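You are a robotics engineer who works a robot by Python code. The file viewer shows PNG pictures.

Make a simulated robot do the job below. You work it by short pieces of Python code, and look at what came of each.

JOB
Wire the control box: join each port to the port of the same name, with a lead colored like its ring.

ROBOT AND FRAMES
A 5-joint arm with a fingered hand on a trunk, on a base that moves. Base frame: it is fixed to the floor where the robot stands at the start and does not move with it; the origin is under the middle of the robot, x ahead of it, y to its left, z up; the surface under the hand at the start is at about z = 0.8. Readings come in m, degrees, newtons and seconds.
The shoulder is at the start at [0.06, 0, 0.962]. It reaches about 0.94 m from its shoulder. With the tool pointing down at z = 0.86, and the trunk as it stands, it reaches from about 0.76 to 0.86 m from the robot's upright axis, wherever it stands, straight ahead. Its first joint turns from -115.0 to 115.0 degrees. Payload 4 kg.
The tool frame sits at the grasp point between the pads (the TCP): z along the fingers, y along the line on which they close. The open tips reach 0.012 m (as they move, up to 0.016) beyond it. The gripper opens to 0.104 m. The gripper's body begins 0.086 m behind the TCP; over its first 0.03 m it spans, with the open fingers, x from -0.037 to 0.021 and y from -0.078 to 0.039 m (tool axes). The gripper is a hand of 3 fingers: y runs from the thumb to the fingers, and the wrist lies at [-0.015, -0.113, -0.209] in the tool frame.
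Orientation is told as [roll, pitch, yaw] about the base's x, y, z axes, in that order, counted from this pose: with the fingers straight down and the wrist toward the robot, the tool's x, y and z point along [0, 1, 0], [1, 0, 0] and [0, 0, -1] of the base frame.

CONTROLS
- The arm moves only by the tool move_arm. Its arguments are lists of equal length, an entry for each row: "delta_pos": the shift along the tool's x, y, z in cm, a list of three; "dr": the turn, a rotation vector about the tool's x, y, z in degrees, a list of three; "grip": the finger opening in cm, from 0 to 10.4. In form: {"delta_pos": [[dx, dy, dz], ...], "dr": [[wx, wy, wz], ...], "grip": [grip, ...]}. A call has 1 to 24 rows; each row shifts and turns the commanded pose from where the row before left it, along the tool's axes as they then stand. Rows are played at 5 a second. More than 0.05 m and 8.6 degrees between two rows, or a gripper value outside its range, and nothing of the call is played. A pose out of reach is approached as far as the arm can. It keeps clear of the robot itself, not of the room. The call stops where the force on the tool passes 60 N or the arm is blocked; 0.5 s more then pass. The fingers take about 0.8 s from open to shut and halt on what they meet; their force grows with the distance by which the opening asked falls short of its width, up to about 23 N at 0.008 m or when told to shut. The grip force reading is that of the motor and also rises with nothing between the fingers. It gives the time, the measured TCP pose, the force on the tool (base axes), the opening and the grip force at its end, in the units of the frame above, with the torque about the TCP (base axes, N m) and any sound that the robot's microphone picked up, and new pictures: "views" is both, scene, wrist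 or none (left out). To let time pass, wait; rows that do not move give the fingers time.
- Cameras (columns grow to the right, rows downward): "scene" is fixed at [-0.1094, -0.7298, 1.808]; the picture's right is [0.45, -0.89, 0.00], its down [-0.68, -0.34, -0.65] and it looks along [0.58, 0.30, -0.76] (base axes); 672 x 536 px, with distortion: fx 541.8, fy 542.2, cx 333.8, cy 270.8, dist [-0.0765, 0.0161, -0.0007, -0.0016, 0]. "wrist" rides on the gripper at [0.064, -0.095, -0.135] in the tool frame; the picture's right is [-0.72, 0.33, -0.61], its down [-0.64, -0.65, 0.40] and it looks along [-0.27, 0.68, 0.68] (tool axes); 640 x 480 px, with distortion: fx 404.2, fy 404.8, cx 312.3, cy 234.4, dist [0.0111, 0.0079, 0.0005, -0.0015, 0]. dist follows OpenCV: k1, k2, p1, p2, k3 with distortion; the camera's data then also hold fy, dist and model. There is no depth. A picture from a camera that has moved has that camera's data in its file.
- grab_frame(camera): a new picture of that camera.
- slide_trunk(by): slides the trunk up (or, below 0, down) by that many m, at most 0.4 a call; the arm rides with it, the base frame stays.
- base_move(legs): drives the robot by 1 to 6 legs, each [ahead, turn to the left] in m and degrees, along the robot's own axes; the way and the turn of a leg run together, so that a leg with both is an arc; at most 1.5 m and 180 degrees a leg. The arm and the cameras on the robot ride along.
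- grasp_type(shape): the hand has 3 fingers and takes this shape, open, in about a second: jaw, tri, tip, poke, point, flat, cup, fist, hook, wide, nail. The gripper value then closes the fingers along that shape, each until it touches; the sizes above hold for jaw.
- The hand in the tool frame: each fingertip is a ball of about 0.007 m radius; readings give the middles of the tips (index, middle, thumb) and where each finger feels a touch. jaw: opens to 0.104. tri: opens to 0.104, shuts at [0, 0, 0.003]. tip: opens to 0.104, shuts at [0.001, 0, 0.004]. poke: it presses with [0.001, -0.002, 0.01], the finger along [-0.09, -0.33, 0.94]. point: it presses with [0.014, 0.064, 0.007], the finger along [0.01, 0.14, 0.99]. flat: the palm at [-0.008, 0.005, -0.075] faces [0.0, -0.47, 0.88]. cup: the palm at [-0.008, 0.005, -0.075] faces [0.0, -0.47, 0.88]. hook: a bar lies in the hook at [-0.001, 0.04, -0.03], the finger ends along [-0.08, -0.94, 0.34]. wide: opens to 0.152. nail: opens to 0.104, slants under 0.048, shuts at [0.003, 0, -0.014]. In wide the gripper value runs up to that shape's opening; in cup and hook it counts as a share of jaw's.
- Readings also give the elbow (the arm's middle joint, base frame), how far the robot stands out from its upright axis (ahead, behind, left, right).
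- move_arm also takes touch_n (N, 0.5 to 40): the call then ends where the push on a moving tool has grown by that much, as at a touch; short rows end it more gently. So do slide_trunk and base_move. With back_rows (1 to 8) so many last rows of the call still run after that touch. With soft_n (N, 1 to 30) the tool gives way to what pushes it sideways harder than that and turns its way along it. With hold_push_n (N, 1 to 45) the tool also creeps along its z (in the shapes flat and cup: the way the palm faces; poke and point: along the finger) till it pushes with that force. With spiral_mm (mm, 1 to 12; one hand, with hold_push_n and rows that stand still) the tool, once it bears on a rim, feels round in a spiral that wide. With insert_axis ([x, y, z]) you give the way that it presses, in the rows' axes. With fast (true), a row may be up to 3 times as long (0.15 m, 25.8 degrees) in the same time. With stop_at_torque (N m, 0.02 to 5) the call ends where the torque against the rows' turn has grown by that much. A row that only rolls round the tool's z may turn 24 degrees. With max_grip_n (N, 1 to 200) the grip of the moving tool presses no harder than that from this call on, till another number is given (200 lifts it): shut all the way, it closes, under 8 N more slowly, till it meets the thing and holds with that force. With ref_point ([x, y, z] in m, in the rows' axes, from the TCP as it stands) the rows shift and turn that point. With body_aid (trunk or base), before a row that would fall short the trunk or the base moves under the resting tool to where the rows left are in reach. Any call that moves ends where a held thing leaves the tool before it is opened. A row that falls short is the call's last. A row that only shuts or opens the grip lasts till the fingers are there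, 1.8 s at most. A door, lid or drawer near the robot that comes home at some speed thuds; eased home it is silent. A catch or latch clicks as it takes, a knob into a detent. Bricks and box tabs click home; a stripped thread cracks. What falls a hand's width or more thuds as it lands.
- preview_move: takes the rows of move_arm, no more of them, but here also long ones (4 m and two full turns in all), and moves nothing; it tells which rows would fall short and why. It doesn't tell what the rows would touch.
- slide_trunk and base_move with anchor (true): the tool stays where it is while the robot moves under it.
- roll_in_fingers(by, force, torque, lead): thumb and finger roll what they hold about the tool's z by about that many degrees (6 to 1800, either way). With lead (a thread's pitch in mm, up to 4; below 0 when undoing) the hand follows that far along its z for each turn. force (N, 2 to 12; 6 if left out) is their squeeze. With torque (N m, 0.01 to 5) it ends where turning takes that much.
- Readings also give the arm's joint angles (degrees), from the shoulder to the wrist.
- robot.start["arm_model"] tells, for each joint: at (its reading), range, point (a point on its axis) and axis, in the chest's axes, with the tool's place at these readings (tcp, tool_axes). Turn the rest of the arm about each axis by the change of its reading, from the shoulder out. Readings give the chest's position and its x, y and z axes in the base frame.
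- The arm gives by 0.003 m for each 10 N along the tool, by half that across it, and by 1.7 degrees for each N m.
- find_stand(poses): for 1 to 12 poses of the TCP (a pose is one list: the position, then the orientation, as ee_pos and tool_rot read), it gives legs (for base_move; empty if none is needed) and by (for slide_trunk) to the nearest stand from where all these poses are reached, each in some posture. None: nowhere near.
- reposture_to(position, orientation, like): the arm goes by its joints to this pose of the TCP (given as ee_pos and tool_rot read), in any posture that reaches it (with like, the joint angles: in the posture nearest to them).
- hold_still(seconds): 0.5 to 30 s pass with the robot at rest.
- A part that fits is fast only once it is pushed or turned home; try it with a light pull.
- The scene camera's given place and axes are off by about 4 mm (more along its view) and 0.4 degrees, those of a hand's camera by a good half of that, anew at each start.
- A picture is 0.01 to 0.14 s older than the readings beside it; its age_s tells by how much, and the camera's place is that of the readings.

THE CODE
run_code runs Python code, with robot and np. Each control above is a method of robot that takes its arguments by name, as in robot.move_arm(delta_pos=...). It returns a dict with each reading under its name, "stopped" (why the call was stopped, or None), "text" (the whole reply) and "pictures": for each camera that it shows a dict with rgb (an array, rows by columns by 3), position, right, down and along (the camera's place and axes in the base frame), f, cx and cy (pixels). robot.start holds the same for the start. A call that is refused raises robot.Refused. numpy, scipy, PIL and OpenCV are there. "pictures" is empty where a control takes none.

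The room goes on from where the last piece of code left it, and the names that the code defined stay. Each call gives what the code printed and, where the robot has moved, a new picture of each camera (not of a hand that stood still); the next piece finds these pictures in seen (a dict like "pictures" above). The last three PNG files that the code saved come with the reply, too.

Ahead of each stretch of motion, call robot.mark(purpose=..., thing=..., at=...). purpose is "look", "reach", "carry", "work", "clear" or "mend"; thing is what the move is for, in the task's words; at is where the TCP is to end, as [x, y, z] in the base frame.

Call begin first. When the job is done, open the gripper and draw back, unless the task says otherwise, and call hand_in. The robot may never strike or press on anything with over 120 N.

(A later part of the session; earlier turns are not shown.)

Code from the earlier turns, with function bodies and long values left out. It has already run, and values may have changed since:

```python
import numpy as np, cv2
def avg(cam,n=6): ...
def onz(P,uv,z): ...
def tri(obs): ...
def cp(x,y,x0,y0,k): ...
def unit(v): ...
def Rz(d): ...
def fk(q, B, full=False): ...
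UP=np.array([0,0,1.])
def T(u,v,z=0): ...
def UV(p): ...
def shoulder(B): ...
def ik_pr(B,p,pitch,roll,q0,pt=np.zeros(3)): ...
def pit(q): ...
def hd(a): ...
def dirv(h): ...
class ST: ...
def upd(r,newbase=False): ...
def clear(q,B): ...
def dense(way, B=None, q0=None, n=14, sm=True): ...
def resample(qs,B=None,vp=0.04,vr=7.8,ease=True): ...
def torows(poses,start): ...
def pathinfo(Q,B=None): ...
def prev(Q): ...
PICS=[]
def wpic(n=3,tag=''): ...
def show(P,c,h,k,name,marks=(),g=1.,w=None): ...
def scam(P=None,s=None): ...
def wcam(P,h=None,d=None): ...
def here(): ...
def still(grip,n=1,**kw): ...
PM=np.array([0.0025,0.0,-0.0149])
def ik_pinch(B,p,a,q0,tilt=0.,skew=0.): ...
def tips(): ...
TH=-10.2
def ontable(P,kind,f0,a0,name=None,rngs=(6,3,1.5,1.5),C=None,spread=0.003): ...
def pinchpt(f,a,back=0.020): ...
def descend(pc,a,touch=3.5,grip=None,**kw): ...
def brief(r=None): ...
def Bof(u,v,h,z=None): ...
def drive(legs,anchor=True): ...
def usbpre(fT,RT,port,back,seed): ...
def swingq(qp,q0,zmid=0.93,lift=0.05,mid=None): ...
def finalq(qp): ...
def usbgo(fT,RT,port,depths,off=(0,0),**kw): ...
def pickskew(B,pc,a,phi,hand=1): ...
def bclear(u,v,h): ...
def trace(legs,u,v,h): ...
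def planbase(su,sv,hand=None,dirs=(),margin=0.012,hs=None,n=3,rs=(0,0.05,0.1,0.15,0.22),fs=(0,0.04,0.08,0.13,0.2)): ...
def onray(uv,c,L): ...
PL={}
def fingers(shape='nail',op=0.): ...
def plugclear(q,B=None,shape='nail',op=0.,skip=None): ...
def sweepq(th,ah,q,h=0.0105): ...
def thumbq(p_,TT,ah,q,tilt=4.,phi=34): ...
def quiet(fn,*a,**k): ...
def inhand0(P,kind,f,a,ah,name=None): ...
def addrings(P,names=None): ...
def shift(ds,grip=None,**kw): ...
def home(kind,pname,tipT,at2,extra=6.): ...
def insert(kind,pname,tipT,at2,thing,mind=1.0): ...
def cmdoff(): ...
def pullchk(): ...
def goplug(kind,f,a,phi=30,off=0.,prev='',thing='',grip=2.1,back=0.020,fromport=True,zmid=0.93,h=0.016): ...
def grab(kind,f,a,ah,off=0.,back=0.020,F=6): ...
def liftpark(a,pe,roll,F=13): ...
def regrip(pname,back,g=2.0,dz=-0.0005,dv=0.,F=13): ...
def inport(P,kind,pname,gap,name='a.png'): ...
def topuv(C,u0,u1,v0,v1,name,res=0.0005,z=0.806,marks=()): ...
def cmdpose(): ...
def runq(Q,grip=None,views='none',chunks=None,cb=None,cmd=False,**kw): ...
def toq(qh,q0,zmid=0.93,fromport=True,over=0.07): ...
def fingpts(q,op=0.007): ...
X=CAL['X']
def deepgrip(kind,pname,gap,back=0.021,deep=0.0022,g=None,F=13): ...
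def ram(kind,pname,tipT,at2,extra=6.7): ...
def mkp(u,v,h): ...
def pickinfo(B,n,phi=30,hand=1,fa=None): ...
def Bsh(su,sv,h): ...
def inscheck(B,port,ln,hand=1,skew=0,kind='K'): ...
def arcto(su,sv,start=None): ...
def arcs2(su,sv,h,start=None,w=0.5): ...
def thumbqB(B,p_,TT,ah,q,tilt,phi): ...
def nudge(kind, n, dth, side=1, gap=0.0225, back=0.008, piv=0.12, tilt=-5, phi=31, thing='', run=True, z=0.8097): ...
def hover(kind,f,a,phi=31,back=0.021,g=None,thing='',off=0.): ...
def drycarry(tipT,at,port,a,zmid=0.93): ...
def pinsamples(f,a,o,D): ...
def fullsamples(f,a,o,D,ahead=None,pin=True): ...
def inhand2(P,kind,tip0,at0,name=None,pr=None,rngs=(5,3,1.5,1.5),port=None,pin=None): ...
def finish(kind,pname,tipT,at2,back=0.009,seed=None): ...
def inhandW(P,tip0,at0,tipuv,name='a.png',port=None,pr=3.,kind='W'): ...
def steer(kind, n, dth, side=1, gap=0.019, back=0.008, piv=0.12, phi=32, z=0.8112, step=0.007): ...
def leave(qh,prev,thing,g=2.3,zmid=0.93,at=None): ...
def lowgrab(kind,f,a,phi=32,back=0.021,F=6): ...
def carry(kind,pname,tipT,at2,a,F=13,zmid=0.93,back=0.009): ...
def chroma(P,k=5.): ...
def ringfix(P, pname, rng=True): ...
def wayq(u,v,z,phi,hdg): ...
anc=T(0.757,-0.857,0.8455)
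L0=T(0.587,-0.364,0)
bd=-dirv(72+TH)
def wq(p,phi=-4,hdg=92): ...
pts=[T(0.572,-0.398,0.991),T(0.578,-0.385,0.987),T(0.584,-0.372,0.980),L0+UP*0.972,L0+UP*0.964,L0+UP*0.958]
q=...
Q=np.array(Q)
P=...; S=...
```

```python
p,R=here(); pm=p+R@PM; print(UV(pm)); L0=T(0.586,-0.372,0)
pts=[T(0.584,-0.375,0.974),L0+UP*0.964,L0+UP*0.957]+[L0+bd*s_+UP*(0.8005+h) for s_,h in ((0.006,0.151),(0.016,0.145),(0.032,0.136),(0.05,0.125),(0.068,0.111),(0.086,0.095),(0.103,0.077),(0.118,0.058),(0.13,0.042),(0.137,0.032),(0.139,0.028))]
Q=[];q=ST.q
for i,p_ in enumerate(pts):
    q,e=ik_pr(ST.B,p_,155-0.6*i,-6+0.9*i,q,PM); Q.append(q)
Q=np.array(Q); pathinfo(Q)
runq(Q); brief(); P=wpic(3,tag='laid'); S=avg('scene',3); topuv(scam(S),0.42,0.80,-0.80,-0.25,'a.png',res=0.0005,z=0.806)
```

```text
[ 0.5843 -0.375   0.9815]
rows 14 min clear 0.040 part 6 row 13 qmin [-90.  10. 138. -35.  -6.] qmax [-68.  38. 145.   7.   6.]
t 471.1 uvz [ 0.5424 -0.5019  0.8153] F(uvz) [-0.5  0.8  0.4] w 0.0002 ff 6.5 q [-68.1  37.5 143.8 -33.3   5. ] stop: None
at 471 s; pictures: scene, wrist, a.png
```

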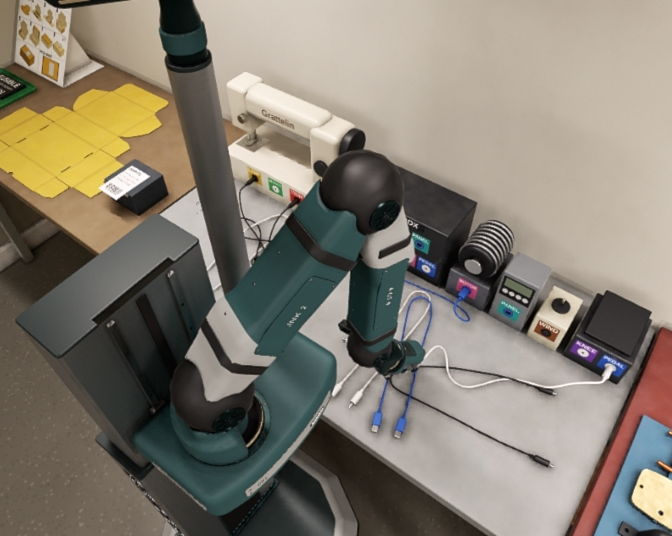

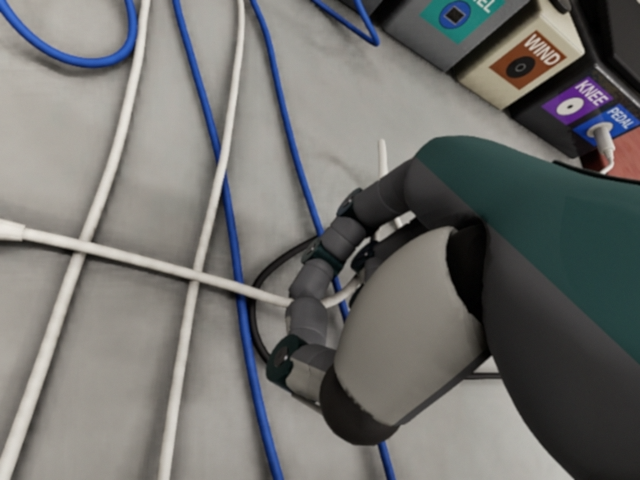

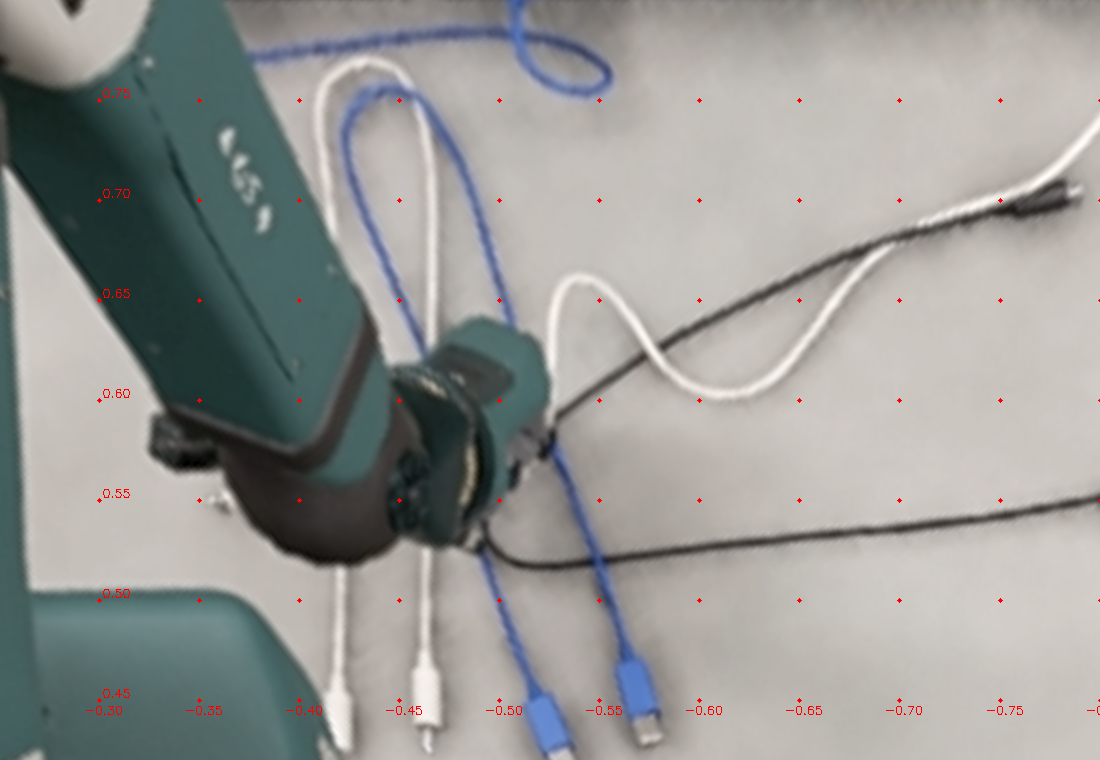

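```python
Cw=wcam(P); pe_=onz(Cw,np.array([24,234.]),0.807); p2=onz(Cw,np.array([100,250.]),0.807); print(UV(pe_),UV(p2),hd(pe_-p2)-TH)
for dz in (0,0.05):
  B=ST.B.copy(); B[2]+=dz
  for phi in (18,22,26,30):
    pc=T(0.543,-0.381,0.8087); q_,e,sk=pickskew(B,pc,dirv(70+TH),phi); q2=ik_pinch(B,pc+UP*0.03,Rz(sk)@dirv(70+TH),q_); print(dz,phi,q_.round(),round(e,1),'hd %.0f'%(70+sk),round(clear(q_,B)[0],3),q2[0].round(),round(q2[1],1),'wrist',UV(fk(q_,B,True)[2][3]).round(2))
for ln in (18,22,26): print(ln,inscheck(ST.B,X['bPEDAL'],ln,kind='W'))
```

```text
[ 0.5539 -0.4029  0.807 ] [ 0.5543 -0.4256  0.807 ] 91.17137901197468
0 18 [-86.  49. 147. -56.  26.] 9.7 hd 65 0.016 [-86.  38. 147. -38.  22.] 17.9 wrist [ 0.42 -0.4   0.99]
0 22 [-86.  51. 147. -59.  31.] 11.8 hd 61 0.013 [-86.  38. 147. -38.  26.] 19.8 wrist [ 0.41 -0.4   0.98]
0 26 [-86.  53. 147. -65.  36.] 13.6 hd 57 0.01 [-86.  38. 147. -38.  29.] 21.9 wrist [ 0.4  -0.4   0.97]
0 30 [-86.  60. 147. -78.  42.] 13.9 hd 53 0.007 [ -86.   73.  147. -109.   61.] 21.5 wrist [ 0.38 -0.4   0.95]
0.05 18 [-86.  62. 143. -68.  27.] 0.0 hd 64 0.021 [-86.  55. 147. -65.  27.] 0.0 wrist [ 0.4  -0.4   0.98]
0.05 22 [-86.  63. 143. -71.  32.] 0.0 hd 60 0.02 [-86.  57. 147. -69.  32.] 0.0 wrist [ 0.39 -0.4   0.98]
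0.05 26 [-86.  65. 143. -75.  37.] 0.0 hd 56 0.019 [-86.  59. 147. -73.  37.] 0.0 wrist [ 0.39 -0.4   0.97]
0.05 30 [-85.  68. 143. -79.  42.] 0.0 hd 53 0.017 [-85.  61. 147. -77.  42.] 0.0 wrist [ 0.38 -0.4   0.96]
18 e 0.0 q [-85.  50.  96.  20.  97.] tilt 37 clr 0.011 plugs 0.0065 t1 face / 0.0065
22 e 0.0 q [-85.  50.  98.  15.  99.] tilt 38 clr 0.012 plugs 0.0067 t1 face / 0.0067
26 e 0.0 q [-85.  49. 101.   9. 102.] tilt 38 clr 0.015 plugs 0.0070 t1 face / 0.0070
at 471 s; pictures: none, as the robot has not moved
```

```python
p,R=here(); pm=p+R@PM; c=T(0.554,-0.375,0); rel=pm-c; rel[2]=0; print(UV(pm),np.linalg.norm(rel))
Q=[];q=ST.q
for t in (0.12,0.35,0.6,0.82,1.):
    p_=c+Rz(-33*t)@rel*(1+0.045*t)+UP*(pm[2]+0.002*t); q,e=ik_pr(ST.B,p_,pit(ST.q)+22*t,ST.q[4]+14*t,q,PM); Q.append(q)
Q=np.array(Q); print(Q.round(),UV(p_),[round(min(UV(x)[2] for x in fingpts(q,0.)),3) for q in Q]); pathinfo(Q)
if Q[:,2].max()<145.8:
    runq(Q); brief(); P=wpic(3,tag='laid'); S=avg('scene',3); topuv(scam(S),0.42,0.72,-0.62,-0.28,'a.png',res=0.0004,z=0.806)
```

```text
[ 0.5445 -0.5009  0.8299] 0.12629260583201288
[[-68.  37. 144. -30.   7.]
 [-67.  35. 144. -24.  10.]
 [-66.  34. 145. -17.  13.]
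 [-66.  33. 145. -12.  16.]
 [-66.  33. 145.  -7.  19.]] [ 0.474  -0.48    0.8319] [np.float64(0.826), np.float64(0.824), np.float64(0.822), np.float64(0.82), np.float64(0.818)]
rows 5 min clear 0.026 part 6 row 4 qmin [-68.  33. 144. -30.   7.] qmax [-66.  37. 145.  -7.  19.]
t 471.5 uvz [ 0.5424 -0.5022  0.8156] F(uvz) [-0.7  0.8 -0.2] w 0.0002 ff 6.0 q [-68.1  37.4 143.8 -33.3   4.9] stop: None
   | out of reach, approached as far as the arm can: row 1 (row 1: the arm would meet the robot's body; short by 0.01 m and 3.0 degrees)
at 472 s; pictures: scene, wrist, a.png
```

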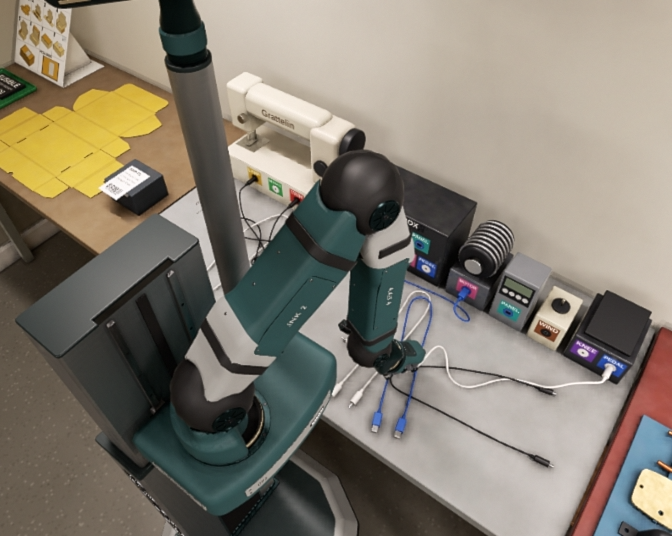

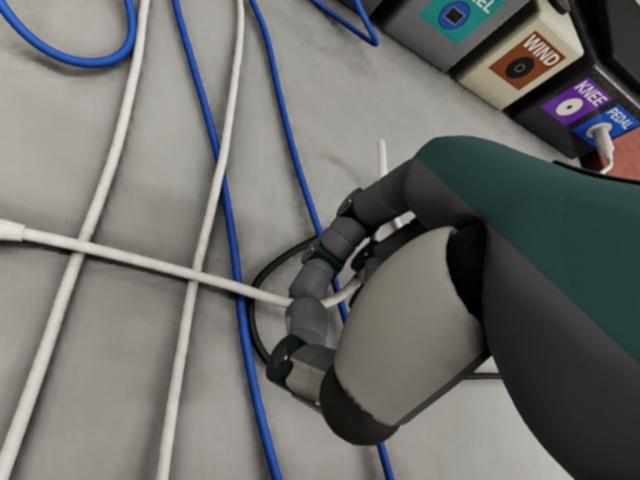

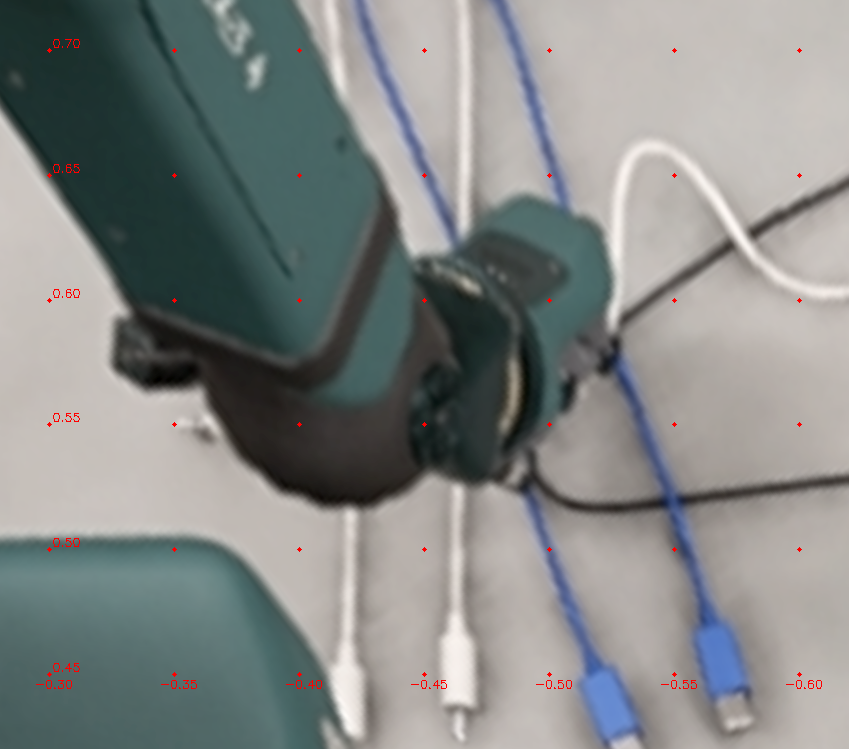

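```python
u0,v0,_=UV(ST.B[:3]); h0=ST.B[3]-TH
PL['W3a']=mkp(0.552,-0.363,90)
for d_,t_ in ((0.25,24),(0.28,26),(0.30,28)):
    legs=[[d_-0.06,0],[0.06,t_]]; tr=trace(legs,u0,v0,h0); B=Bof(*tr[-1]); print(legs,tr[-1].round(3),'shoulder',UV(shoulder(B)).round(3),'clear %.3f'%bclear(*tr.T).min())
    print('  W3a',pickinfo(B,'W3a',30)); print('  bPEDAL',inscheck(B,X['bPEDAL'],30,kind='W')); print('  dWIND',inscheck(B,X['dWIND'],31))
    print('  K4a',pickinfo(B,None,31,fa=mkp(0.606,-0.767,228)),'K4b',pickinfo(B,None,31,fa=mkp(0.446,-0.79,215)))
```

```text
[[0.19, 0], [0.06, 24]] [  0.214  -0.578 -65.119] shoulder [ 0.239 -0.632  1.142] clear 0.023
  W3a (np.float64(7.260543016328721e-13), np.float64(0.9099706912189163), array([-99.1377,  53.5593, 142.0555, -64.3871,  41.5061]))
  bPEDAL e 0.0 q [-86.  49. 105.   1. 133.] tilt 51 clr 0.012 plugs 0.0072 t1 face / 0.0072
  dWIND e 0.0 q [-54.  46. 111.  -2.  98.] tilt 36 clr 0.015 plugs 0.0067 t1 face / 0.0067
  K4a (np.float64(5.38023484007451e-13), np.float64(-4.763501450453532), array([ -52.1974,   68.8175,   76.4143,   84.1188, -137.3828])) K4b (np.float64(2.554067081366443e-13), np.float64(-5.217377655388958), array([ -38.7436,   57.2976,  108.2603,   63.7925, -137.3828]))
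[[0.22000000000000003, 0], [0.06, 26]] [  0.215  -0.608 -63.119] shoulder [ 0.242 -0.661  1.142] clear 0.022
  W3a (np.float64(5.898270633806978e-13), np.float64(4.474743054888108), array([-100.7025,   53.07  ,  139.7024,  -61.5446,   41.5061]))
  bPEDAL e 0.0 q [-87.  50. 104.   1. 136.] tilt 52 clr 0.009 plugs 0.0072 t1 face / 0.0072
  dWIND e 0.0 q [-56.  45. 113.  -2. 102.] tilt 38 clr 0.015 plugs 0.0067 t1 face / 0.0067
  K4a (np.float64(8.257837985511645e-13), np.float64(-0.7336577247702678), array([ -54.2273,   67.5314,   79.5508,   82.2683, -137.3828])) K4b (np.float64(2.7195319297277586e-13), np.float64(0.3669330725953728), array([ -42.3279,   56.3182,  111.7831,   61.2492, -137.3828]))
[[0.24, 0], [0.06, 28]] [  0.216  -0.627 -61.119] shoulder [ 0.245 -0.68   1.142] clear 0.022
  W3a (np.float64(1.599343438578837e-12), np.float64(6.733263188316016), array([-100.961 ,   52.8474,  138.1291,  -59.7487,   41.5061]))
  bPEDAL e 0.0 q [-87.  50. 103.   1. 138.] tilt 53 clr 0.008 plugs 0.0072 t1 face / 0.0072
  dWIND e 0.0 q [-56.  45. 114.  -3. 104.] tilt 39 clr 0.015 plugs 0.0067 t1 face / 0.0067
  K4a (np.float64(5.445514172009976e-13), np.float64(1.9700166381864506), array([ -54.9309,   66.7438,   81.503 ,   81.1038, -137.3828])) K4b (np.float64(2.013191826391816e-13), np.float64(4.3052174321288135), array([ -44.2661,   55.7592,  113.9524,   59.639 , -137.3828]))
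at 472 s; pictures: none, as the robot has not moved
```

```python
def canq(qs,via=None):
    Q=[ik_pr(ST.B,ST.p+UP*0.03+unit(np.r_[(ST.p-shoulder(ST.B))[:2],0])*0.08,pit(ST.q),ST.q[4],ST.q)[0]]+list(qs)
    dp,dr=torows([fk(q,ST.B) for q in Q],here())
    return robot.preview_move(delta_pos=dp,dr=dr,grip=[ST.grip]*len(dp))['text'].split('fingertips')[0].strip()
for su,sv,h in ((0.242,-0.661,-63),(0.225,-0.68,-62),(0.21,-0.69,-62),(0.20,-0.70,-60),(0.19,-0.69,-62)):
    B=Bsh(su,sv,h); e,sk,q=pickinfo(B,'W3a',29); f,a=PL['W3a']; qh=ik_pinch(B,pinchpt(f,a,0.021)+UP*0.03,Rz(sk)@a,q)[0]
    print((su,sv,h),'skew %.0f'%sk,q.round(),qh.round(),canq([qh*np.array([.9,1,.93,1,1]),qh,q])); print('    ',inscheck(B,X['bPEDAL'],29,kind='W'))
```

```text
(0.242, -0.661, -63) skew 5 [-101.   53.  140.  -60.   40.] [-101.   46.  143.  -57.   40.] would fall short: row 2 (row 2: the arm can't take that pose from this posture; short by 0.159 m and 29.0 degrees; another posture of the arm reaches the last pose; with body_aid the robot looks for a place from which the rows are in reach)
     e 0.0 q [-87.  50. 103.   2. 135.] tilt 52 clr 0.009 plugs 0.0071 t1 face / 0.0071
(0.225, -0.68, -62) skew 6 [-100.   52.  136.  -56.   40.] [-100.   46.  139.  -53.   40.] would fall short: row 2 (row 2: the arm can't take that pose from this posture; short by 0.166 m and 29.0 degrees; another posture of the arm reaches the last pose; with body_aid the robot looks for a place from which the rows are in reach)
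     e 0.0 q [-87.  52.  98.   5. 136.] tilt 52 clr 0.008 plugs 0.0071 t1 face / 0.0071
(0.21, -0.69, -62) skew 6 [-100.   52.  133.  -53.   40.] [-100.   46.  136.  -50.   40.] would fall short: row 2 (row 2: the arm can't take that pose from this posture; short by 0.173 m and 29.0 degrees; another posture of the arm reaches the last pose; with body_aid the robot looks for a place from which the rows are in reach)
     e 0.0 q [-87.  54.  94.   7. 136.] tilt 52 clr 0.008 plugs 0.0071 t1 face / 0.0071
(0.2, -0.7, -60) skew 6 [-98.  52. 131. -51.  40.] [-98.  47. 133. -48.  40.] would fall short: row 2 (row 2: the arm can't take that pose from this posture; short by 0.159 m and 27.0 degrees; another posture of the arm reaches the last pose; with body_aid the robot looks for a place from which the rows are in reach)
     e 0.0 q [-86.  55.  90.   9. 137.] tilt 52 clr 0.008 plugs 0.0071 t1 face / 0.0071
(0.19, -0.69, -62) skew 4 [-99.  52. 130. -51.  40.] [-99.  47. 133. -48.  40.] would fall short: row 2 (row 2: the arm can't take that pose from this posture; short by 0.161 m and 27.0 degrees; another posture of the arm reaches the last pose; with body_aid the robot looks for a place from which the rows are in reach)
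     e 0.0 q [-87.  56.  89.  10. 135.] tilt 52 clr 0.009 plugs 0.0071 t1 face / 0.0071
at 472 s; pictures: scene, wrist
```

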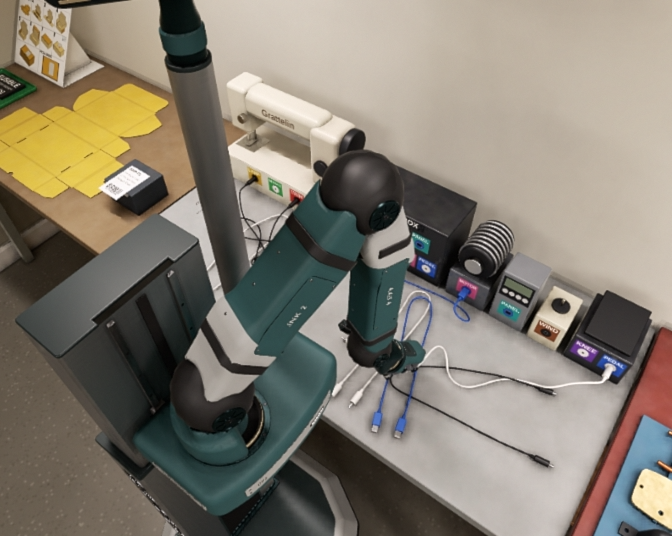

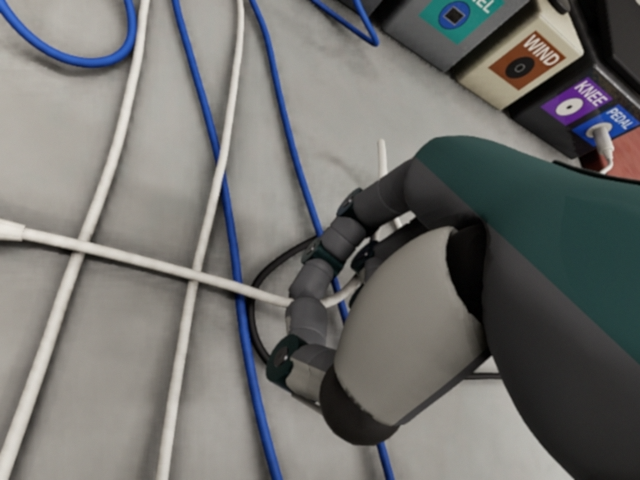

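```python
def canq(qs,n=(3,12,5,4)):
    W_=[ST.q,ik_pr(ST.B,ST.p+UP*0.03+unit(np.r_[(ST.p-shoulder(ST.B))[:2],0])*0.08,pit(ST.q),ST.q[4],ST.q)[0]]+list(qs)
    Q=[W_[i]+(W_[i+1]-W_[i])*t for i in range(len(W_)-1) for t in np.arange(1,n[i]+1)/n[i]]
    dp,dr=torows([fk(q,ST.B) for q in Q],here())
    return robot.preview_move(delta_pos=dp,dr=dr,grip=[ST.grip]*len(dp))['text'].split('fingertips')[0].strip()
for su,sv,h in ((0.242,-0.661,-63),(0.225,-0.68,-62),(0.21,-0.69,-62),(0.20,-0.70,-60)):
    B=Bsh(su,sv,h); e,sk,q=pickinfo(B,'W3a',29); f,a=PL['W3a']; qh=ik_pinch(B,pinchpt(f,a,0.021)+UP*0.03,Rz(sk)@a,q)[0]
    print((su,sv,h),'skew %.0f'%sk,q.round(),qh.round(),canq([qh*np.array([1,1,.9,1,1]),qh,q]))
```

```text
(0.242, -0.661, -63) skew 5 [-101.   53.  140.  -60.   40.] [-101.   46.  143.  -57.   40.] every row is in reach
(0.225, -0.68, -62) skew 6 [-100.   52.  136.  -56.   40.] [-100.   46.  139.  -53.   40.] every row is in reach
(0.21, -0.69, -62) skew 6 [-100.   52.  133.  -53.   40.] [-100.   46.  136.  -50.   40.] every row is in reach
(0.2, -0.7, -60) skew 6 [-98.  52. 131. -51.  40.] [-98.  47. 133. -48.  40.] every row is in reach
at 472 s; pictures: scene, wrist
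```

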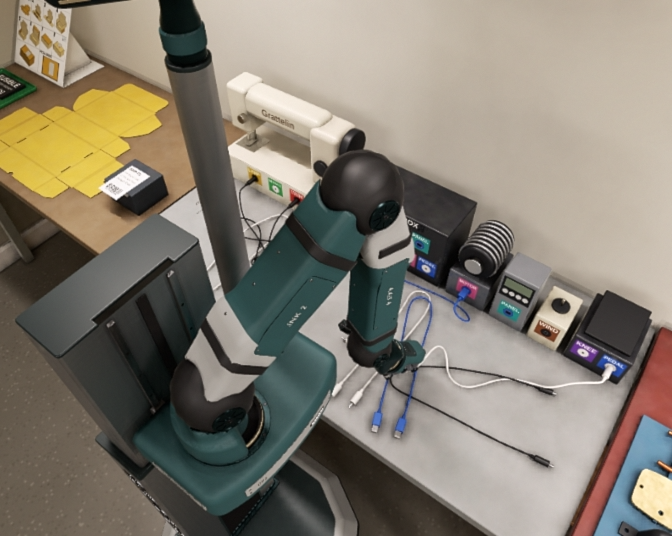

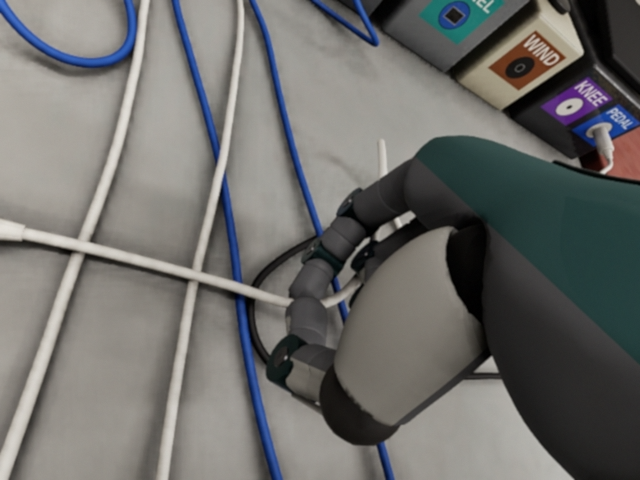

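```python
legs=[[0.2,0],[0.06,25]]; tr=trace(legs,*UV(ST.B[:3])[:2],ST.B[3]-TH); B3=Bof(*tr[-1]); print(bclear(*tr.T).min())
e,sk,q=pickinfo(B3,'W3a',30); f,a=PL['W3a']; qpk=ik_pr(B3,pinchpt(f,a,0.021)+UP*0.065,pit(q)+12,q[4],q,PM)[0]; print(qpk.round())
q0=ST.q; p=fk(q0,ST.B)[0]; rad=unit(np.r_[(p-shoulder(ST.B))[:2],0])
still(2.3)
Q=resample(dense([(p+UP*0.03+rad*0.03,pit(q0)+2,q0[4]),(0.5*(p+fk(qpk,ST.B)[0])+UP*0.03+rad*0.04,(pit(q0)+pit(qpk))/2+2,(q0[4]+qpk[4])/2),(fk(qpk,ST.B)[0],pit(qpk),qpk[4])])); pathinfo(Q); prev(Q)
robot.mark(purpose="mend",thing="white lead's second plug for PEDAL, to pinch it anew",at=fk(qpk,B3)[0].tolist())
runq(Q); brief()
if 'out of reach' not in ST.r['text']:
    drive(legs,False); P=wpic(tag='stand')
    PL['W3a']=ontable(P,'W',*PL['W3a'],name='b.png',rngs=(8,4,2,1.5),spread=0.005); print(UV(PL['W3a'][0]),hd(PL['W3a'][1])-TH)
```

```text
0.022779230368727865
[-99.  32. 144. -33.  42.]
rows 8 min clear 0.058 part 6 row 0 qmin [-99.  29. 140. -33.   5.] qmax [-68.  34. 144. -22.  42.]
every row is in reach
fingertips at the last pose, as now bent (base frame): [[0.546, -0.398, 0.871], [0.517, -0.408, 0.899], [0.514, -0.379, 0.876]]
t 474.7 uvz [ 0.5905 -0.2835  0.8605] F(uvz) [-0.1  0.5 -0.2] w 0.024 ff 0.1 q [-99.2  32.3 143.7 -33.1  41.1] stop: None
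t 477.7 uvz [ 0.5482 -0.3711  0.8601] F(uvz) [ 0.5 -0.2 -0.5] w 0.024 ff 0.1 q [-99.3  32.4 143.7 -33.1  41.2] stop: None
centre [ 0.214 -0.582  1.142] hd -63.7 shoulder [ 0.24  -0.635  1.142]
ontable front [ 0.478  -0.4563  0.8071] moved [-1.  -1.3] hd 78.2 pitch 0.8 good ['9/44', '1/15', '2/4'] score 9.5
b.png origin [197 292] k 5
[ 0.5512 -0.3645  0.8071] 88.44989534693872
at 478 s; pictures: scene, wrist, b.png
```

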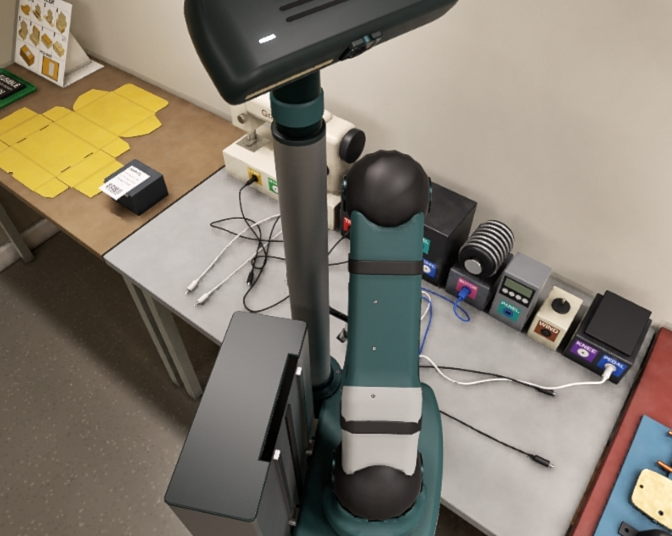

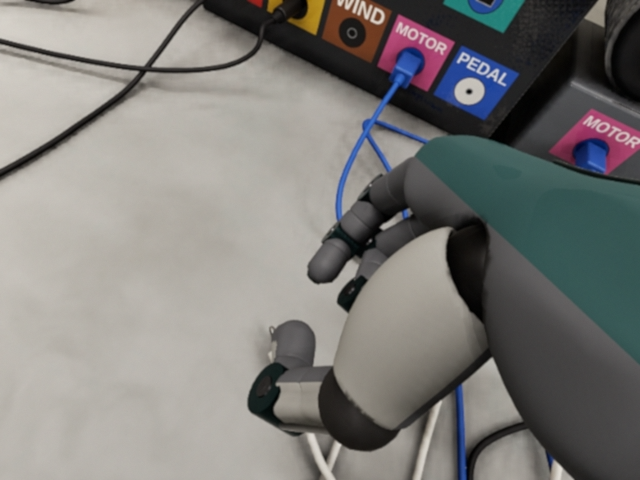

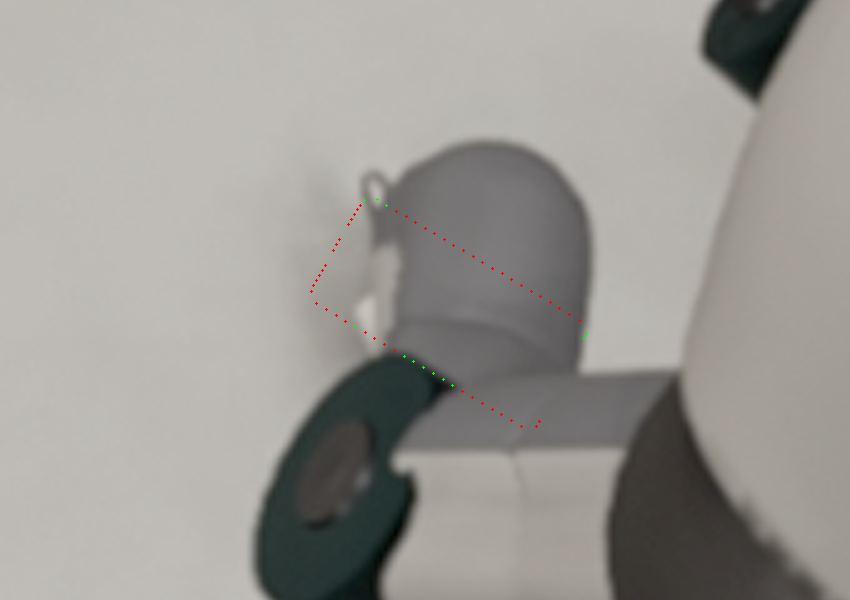

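```python
Cw=wcam(P)
for uv in ((271.5,327),(273,341),(310,434),(322,462),(334,480)): print(uv,UV(onz(Cw,np.array(uv,float),0.807)).round(4))
topuv(Cw,0.44,0.68,-0.56,-0.28,'a.png',res=0.0003,z=0.806); S=avg('scene',3); topuv(scam(S),0.42,0.84,-0.92,-0.28,'b.png',res=0.0006,z=0.806)
```

```text
(271.5, 327) [ 0.5599 -0.3643  0.807 ]
(273, 341) [ 0.5535 -0.3687  0.807 ]
(310, 434) [ 0.522 -0.406  0.807]
(322, 462) [ 0.5139 -0.4163  0.807 ]
(334, 480) [ 0.5099 -0.4244  0.807 ]
at 478 s; pictures: a.png, b.png
```

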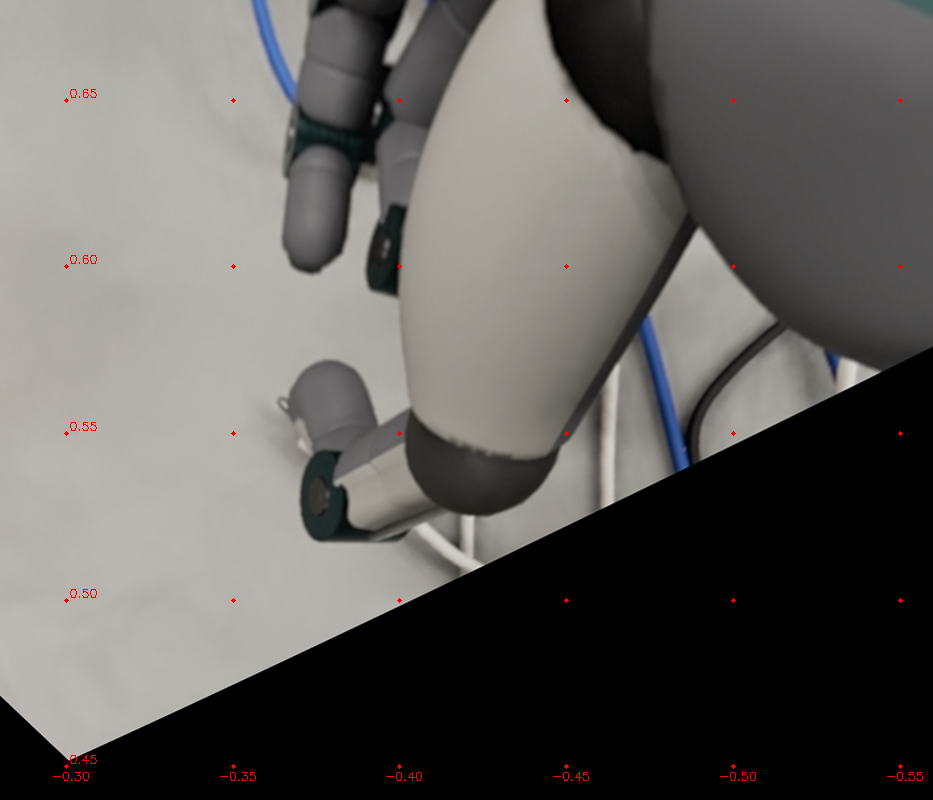

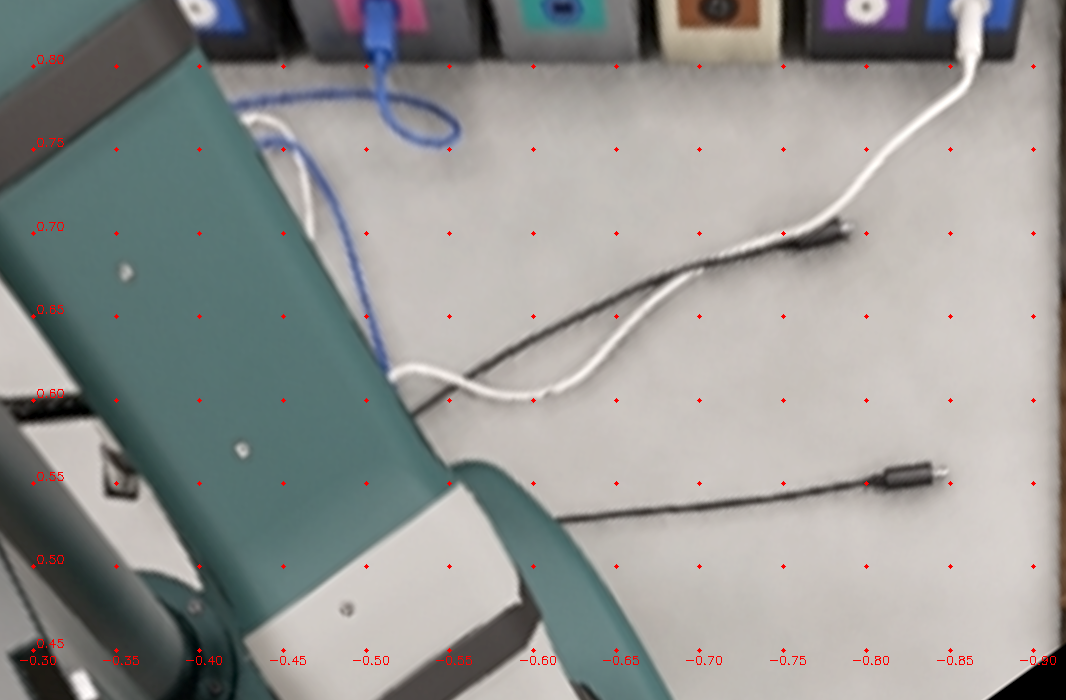

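```python
f,a=mkp(0.550,-0.373,44); pc=pinchpt(f,a,0.017)
for dz in (0,0.03):
    B=ST.B.copy(); B[2]+=dz
    for phi in (24,28,32):
        q_,e,sk=pickskew(B,pc,dirv(90+TH),phi); print(dz,phi,q_.round(1),round(e,1),'hd %.0f'%(90+sk),ik_pinch(B,pc+UP*0.02,Rz(sk)@dirv(90+TH),q_)[0].round(1),round(clear(q_,B)[0],3))
```

```text
0 24 [-99.4  51.2 143.2 -60.1  34.5] 0.0 hd 97 [-99.4  46.7 145.2 -57.6  34.5] 0.019
0 28 [-99.3  53.  143.5 -64.2  39.2] 0.0 hd 94 [-99.3  48.6 145.6 -61.9  39.2] 0.018
0 32 [-99.2  55.1 143.6 -68.7  43.7] 0.0 hd 91 [-99.2  50.7 145.9 -66.4  43.7] 0.016
0.03 24 [-99.4  57.6 139.9 -63.1  34.5] 0.0 hd 97 [-99.4  53.4 142.1 -61.2  34.5] 0.019
0.03 28 [-99.3  59.4 140.  -67.1  39.2] 0.0 hd 94 [-99.3  55.2 142.4 -65.3  39.2] 0.018
0.03 32 [-99.2  61.5 140.  -71.3  43.7] 0.0 hd 91 [-99.2  57.3 142.5 -69.6  43.7] 0.016
at 478 s; pictures: none, as the robot has not moved
```

```python
q_,e,sk=pickskew(ST.B,pc,dirv(90+TH),31); ah=Rz(sk)@dirv(90+TH); qh=ik_pinch(ST.B,pc+UP*0.018,ah,q_)[0]
Q=np.array([ST.q+(qh-ST.q)*t for t in (0.12,0.35,0.6,0.82,0.95,1.)]); pathinfo(Q); prev(Q)
robot.mark(purpose="reach",thing="white lead's second plug for PEDAL",at=pc.tolist())
runq(Q,grip=3.8); brief(); P=wpic(tag='pregrasp'); print(ST.r['fingertips'])
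f,a=ontable(P,'W',f,a,name='b.png',rngs=(6,3,2,1.5),spread=0.004); print(UV(f),hd(a)-TH)
```

```text
rows 6 min clear 0.035 part 6 row 5 qmin [-99.  35. 144. -66.  41.] qmax [-99.  51. 146. -37.  43.]
would fall short: row 4, 5 (row 4: the arm would meet the robot's body; short by 0.01 m and 3.0 degrees; the last pose is in reach with the trunk moved by 0.1 m; with body_aid the robot looks for a place from which the rows are in reach)
fingertips at the last pose, as now bent (base frame): [[0.481, -0.475, 0.827], [0.453, -0.499, 0.848], [0.443, -0.471, 0.826]]
t 478.6 uvz [ 0.5462 -0.3727  0.831 ] F(uvz) [-0.1  0.1 -0.4] w 0.0315 ff 0.0 q [-99.2  42.2 144.8 -50.9  41.8] stop: None
   | out of reach, approached as far as the arm can: row 3 (row 3: the arm would meet the robot's body; short by 0.003 m and 1.0 degrees)
[[0.002, 0.0226, -0.0134], [-0.0088, -0.0043, -0.0469], [0.0006, -0.0237, -0.0151]]
ontable front [ 0.4716 -0.462   0.8071] moved [-3.6  2.5] hd 37.4 pitch -0.1 good ['3/44', '15/15', '0/4'] score 15.3
b.png origin [206 300] k 5
[ 0.546  -0.3712  0.8071] 47.57465461687029
at 479 s; pictures: scene, wrist, b.png
```

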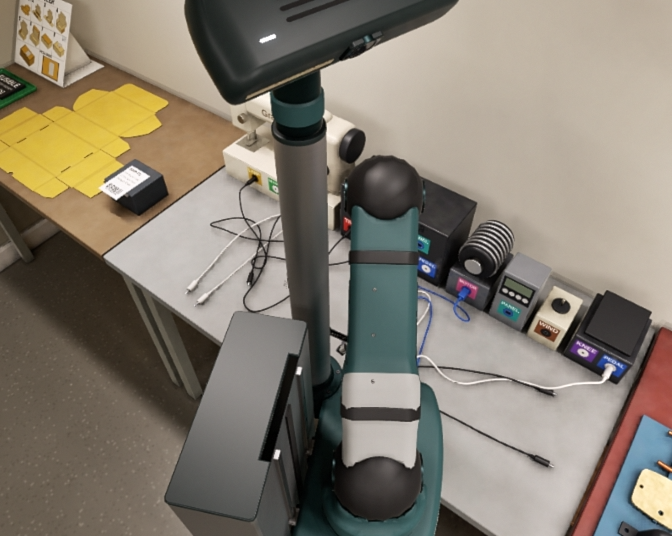

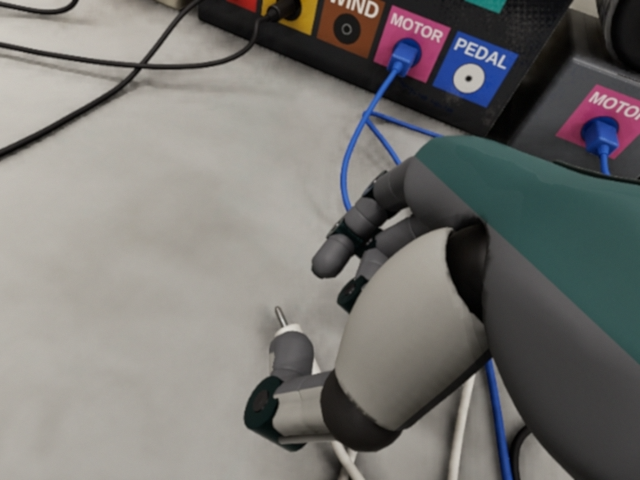

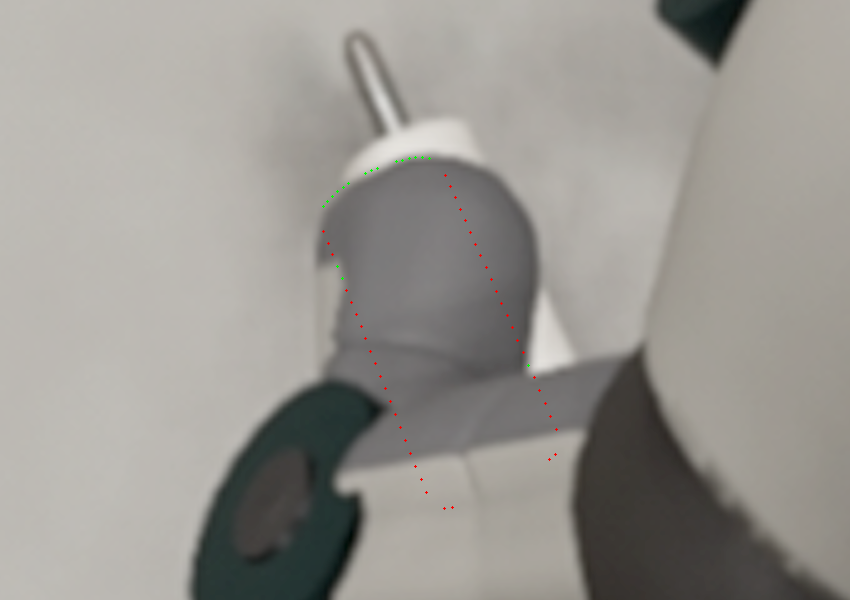

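```python
r=upd(robot.slide_trunk(by=0.1,anchor=True)); brief(); print(ST.B)
P=wpic(tag='pregrasp'); Cw=wcam(P)
f0=onz(Cw,cp(405,135,206,300,5),0.809); t0=onz(wcam(PICS[-2]),cp(355,33,206,300,5),0.807); print(UV(t0))
a=dirv(49+TH); f=t0-a*0.0133
f,a=ontable(P,'W',f,a,name='b.png',rngs=(2,1.5,1.2),spread=0.0005); print(UV(f),hd(a)-TH)
pc=pinchpt(f,a,0.017); q_,e,sk=pickskew(ST.B,pc,dirv(90+TH),31); ah=Rz(sk)@dirv(90+TH); qh=ik_pinch(ST.B,pc+UP*0.018,ah,q_)[0]
Q=np.array([ST.q+(qh-ST.q)*t for t in (0.25,0.5,0.75,1.)]+[q_]); print(Q.round()); prev(Q)
```

```text
t 480.7 uvz [ 0.5468 -0.3735  0.8303] F(uvz) [ 0.2 -0.3  0.5] w 0.0315 ff 0.1 q [-99.1  62.6 134.5 -60.9  41.7] stop: None
[  0.1077  -0.6099   1.2409 -73.8752]
[ 0.5601 -0.3616  0.807 ]
ontable front [ 0.4782 -0.4653  0.8071] moved [ 1.4 -2. ] hd 35.3 pitch 0.3 good ['10/44', '15/15', '2/4'] score 21.3
b.png origin [213 290] k 5
[ 0.5531 -0.3733  0.8071] 45.51077525529854
[[-99.  65. 134. -64.  42.]
 [-99.  67. 134. -67.  42.]
 [-99.  69. 133. -70.  42.]
 [-99.  71. 133. -73.  43.]
 [-99.  74. 130. -74.  43.]]
every row is in reach
fingertips at the last pose, as now bent (base frame): [[0.486, -0.477, 0.807], [0.455, -0.5, 0.828], [0.44, -0.472, 0.805]]
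at 481 s; pictures: scene, wrist, b.png
```

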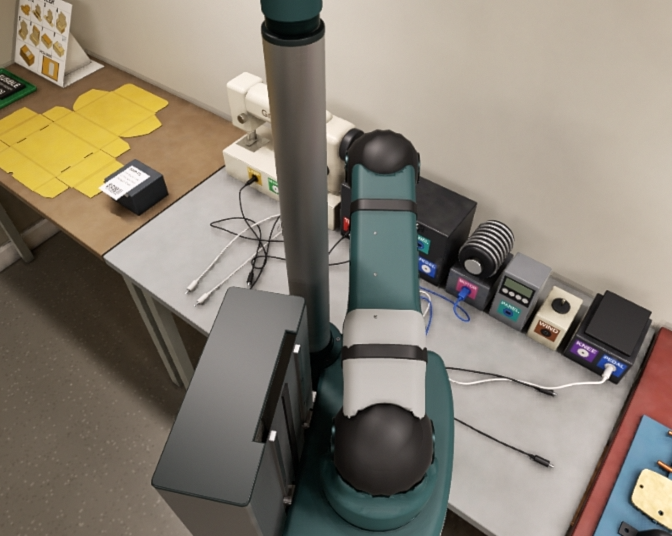

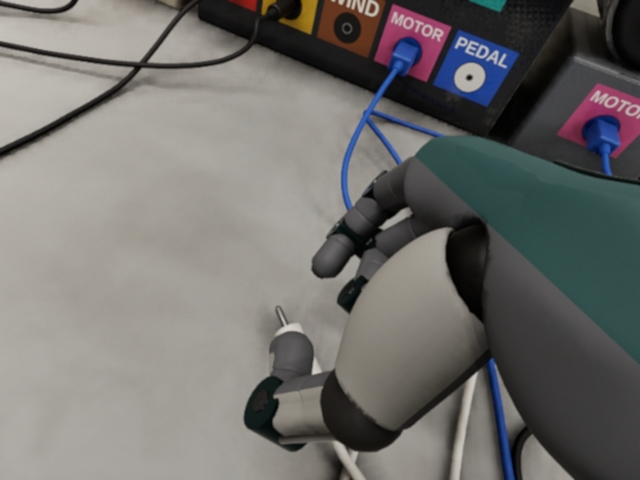

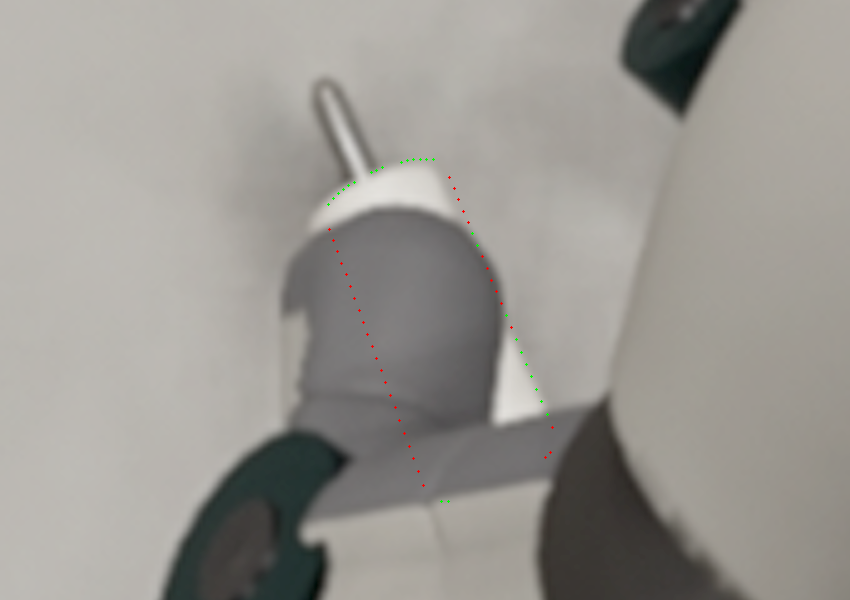

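```python
def shut(F=6,push=3,n=2):
    p,R=here(); dn=(R.T@-UP).tolist()
    for k in range(2):
        r=upd(robot.move_arm(delta_pos=[[0,0,0]]*n,dr=[[0,0,0]]*n,grip=[0]*n,max_grip_n=F,hold_push_n=push,insert_axis=dn)); ST.grip=0; brief()
        if r['finger_force']>0.8*F: break
    print(tips()[[0,2]].round(4).tolist())
f,a=mkp(0.5515,-0.372,50); pc=pinchpt(f,a,0.017); q_,e,sk=pickskew(ST.B,pc,dirv(90+TH),31); ah=Rz(sk)@dirv(90+TH); qh=ik_pinch(ST.B,pc+UP*0.018,ah,q_)[0]
runq(np.array([ST.q+(qh-ST.q)*t for t in (0.25,0.55,0.85,1.)]),grip=[3.7]*4); brief()
h=descend(pc,ah)
if h<0.0035:
    shut(F=6,n=3); P=wpic(tag='grip'); tipT,at2=inhand0(P,'W',pc+ah*0.018,ah,ah,name='a.png')
```

```text
t 481.7 uvz [ 0.5405 -0.3804  0.8124] F(uvz) [-0.4 -0.6 -1.4] w 0.037 ff 0.0 q [-98.9  70.  133.5 -72.6  42.3] stop: None
t 484.3 uvz [ 0.5407 -0.3771  0.7966] F(uvz) [ 0.5 -0.6  2.2] w 0.0368 ff 0.1 q [-99.   73.3 130.8 -73.6  42.8] stop: stopped in row 11: the force on the tool changed by as much as was asked
   | touch: [-, -, [-0.0022, -0.029, -0.0063]]
tips-pc mm [[25.8, -1.3, 3.1], [-25.6, 6.0, 0.4]] lean 31.2
t 486.6 uvz [ 0.5422 -0.3779  0.7944] F(uvz) [-0.2 -0.8  2.8] w 0.0088 ff 4.8 q [-98.9  73.7 130.6 -73.8  42.7] stop: None
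   | meanF(uvz) [-0.3 -0.3  2. ]
   | touch: [[0.0041, 0.0042, -0.0124], -, [0.0018, -0.01, -0.0134]]
t 487.4 uvz [ 0.542  -0.3781  0.7942] F(uvz) [-0.5  0.   2.7] w 0.0076 ff 6.6 q [-98.9  73.7 130.6 -73.8  42.7] stop: None
   | meanF(uvz) [-0.4 -0.9  3.5]
   | touch: [[0.0051, 0.0056, -0.0112], -, [0.0022, -0.0085, -0.0152]]
[[0.4752, -0.4727, 0.8081], [0.4511, -0.4712, 0.8081]]
inhand lean 21.7 skew -4.4 sd [3.1 2. ] ahead 17.6 off [-0.  -0.2  0. ] tip [ 0.0325 -0.0046 -0.0027] good ['13/24', '2/15', '2/4', '12/24'] score 16.8
a.png origin [176 229] k 5
at 487 s; pictures: scene, wrist, a.png
```

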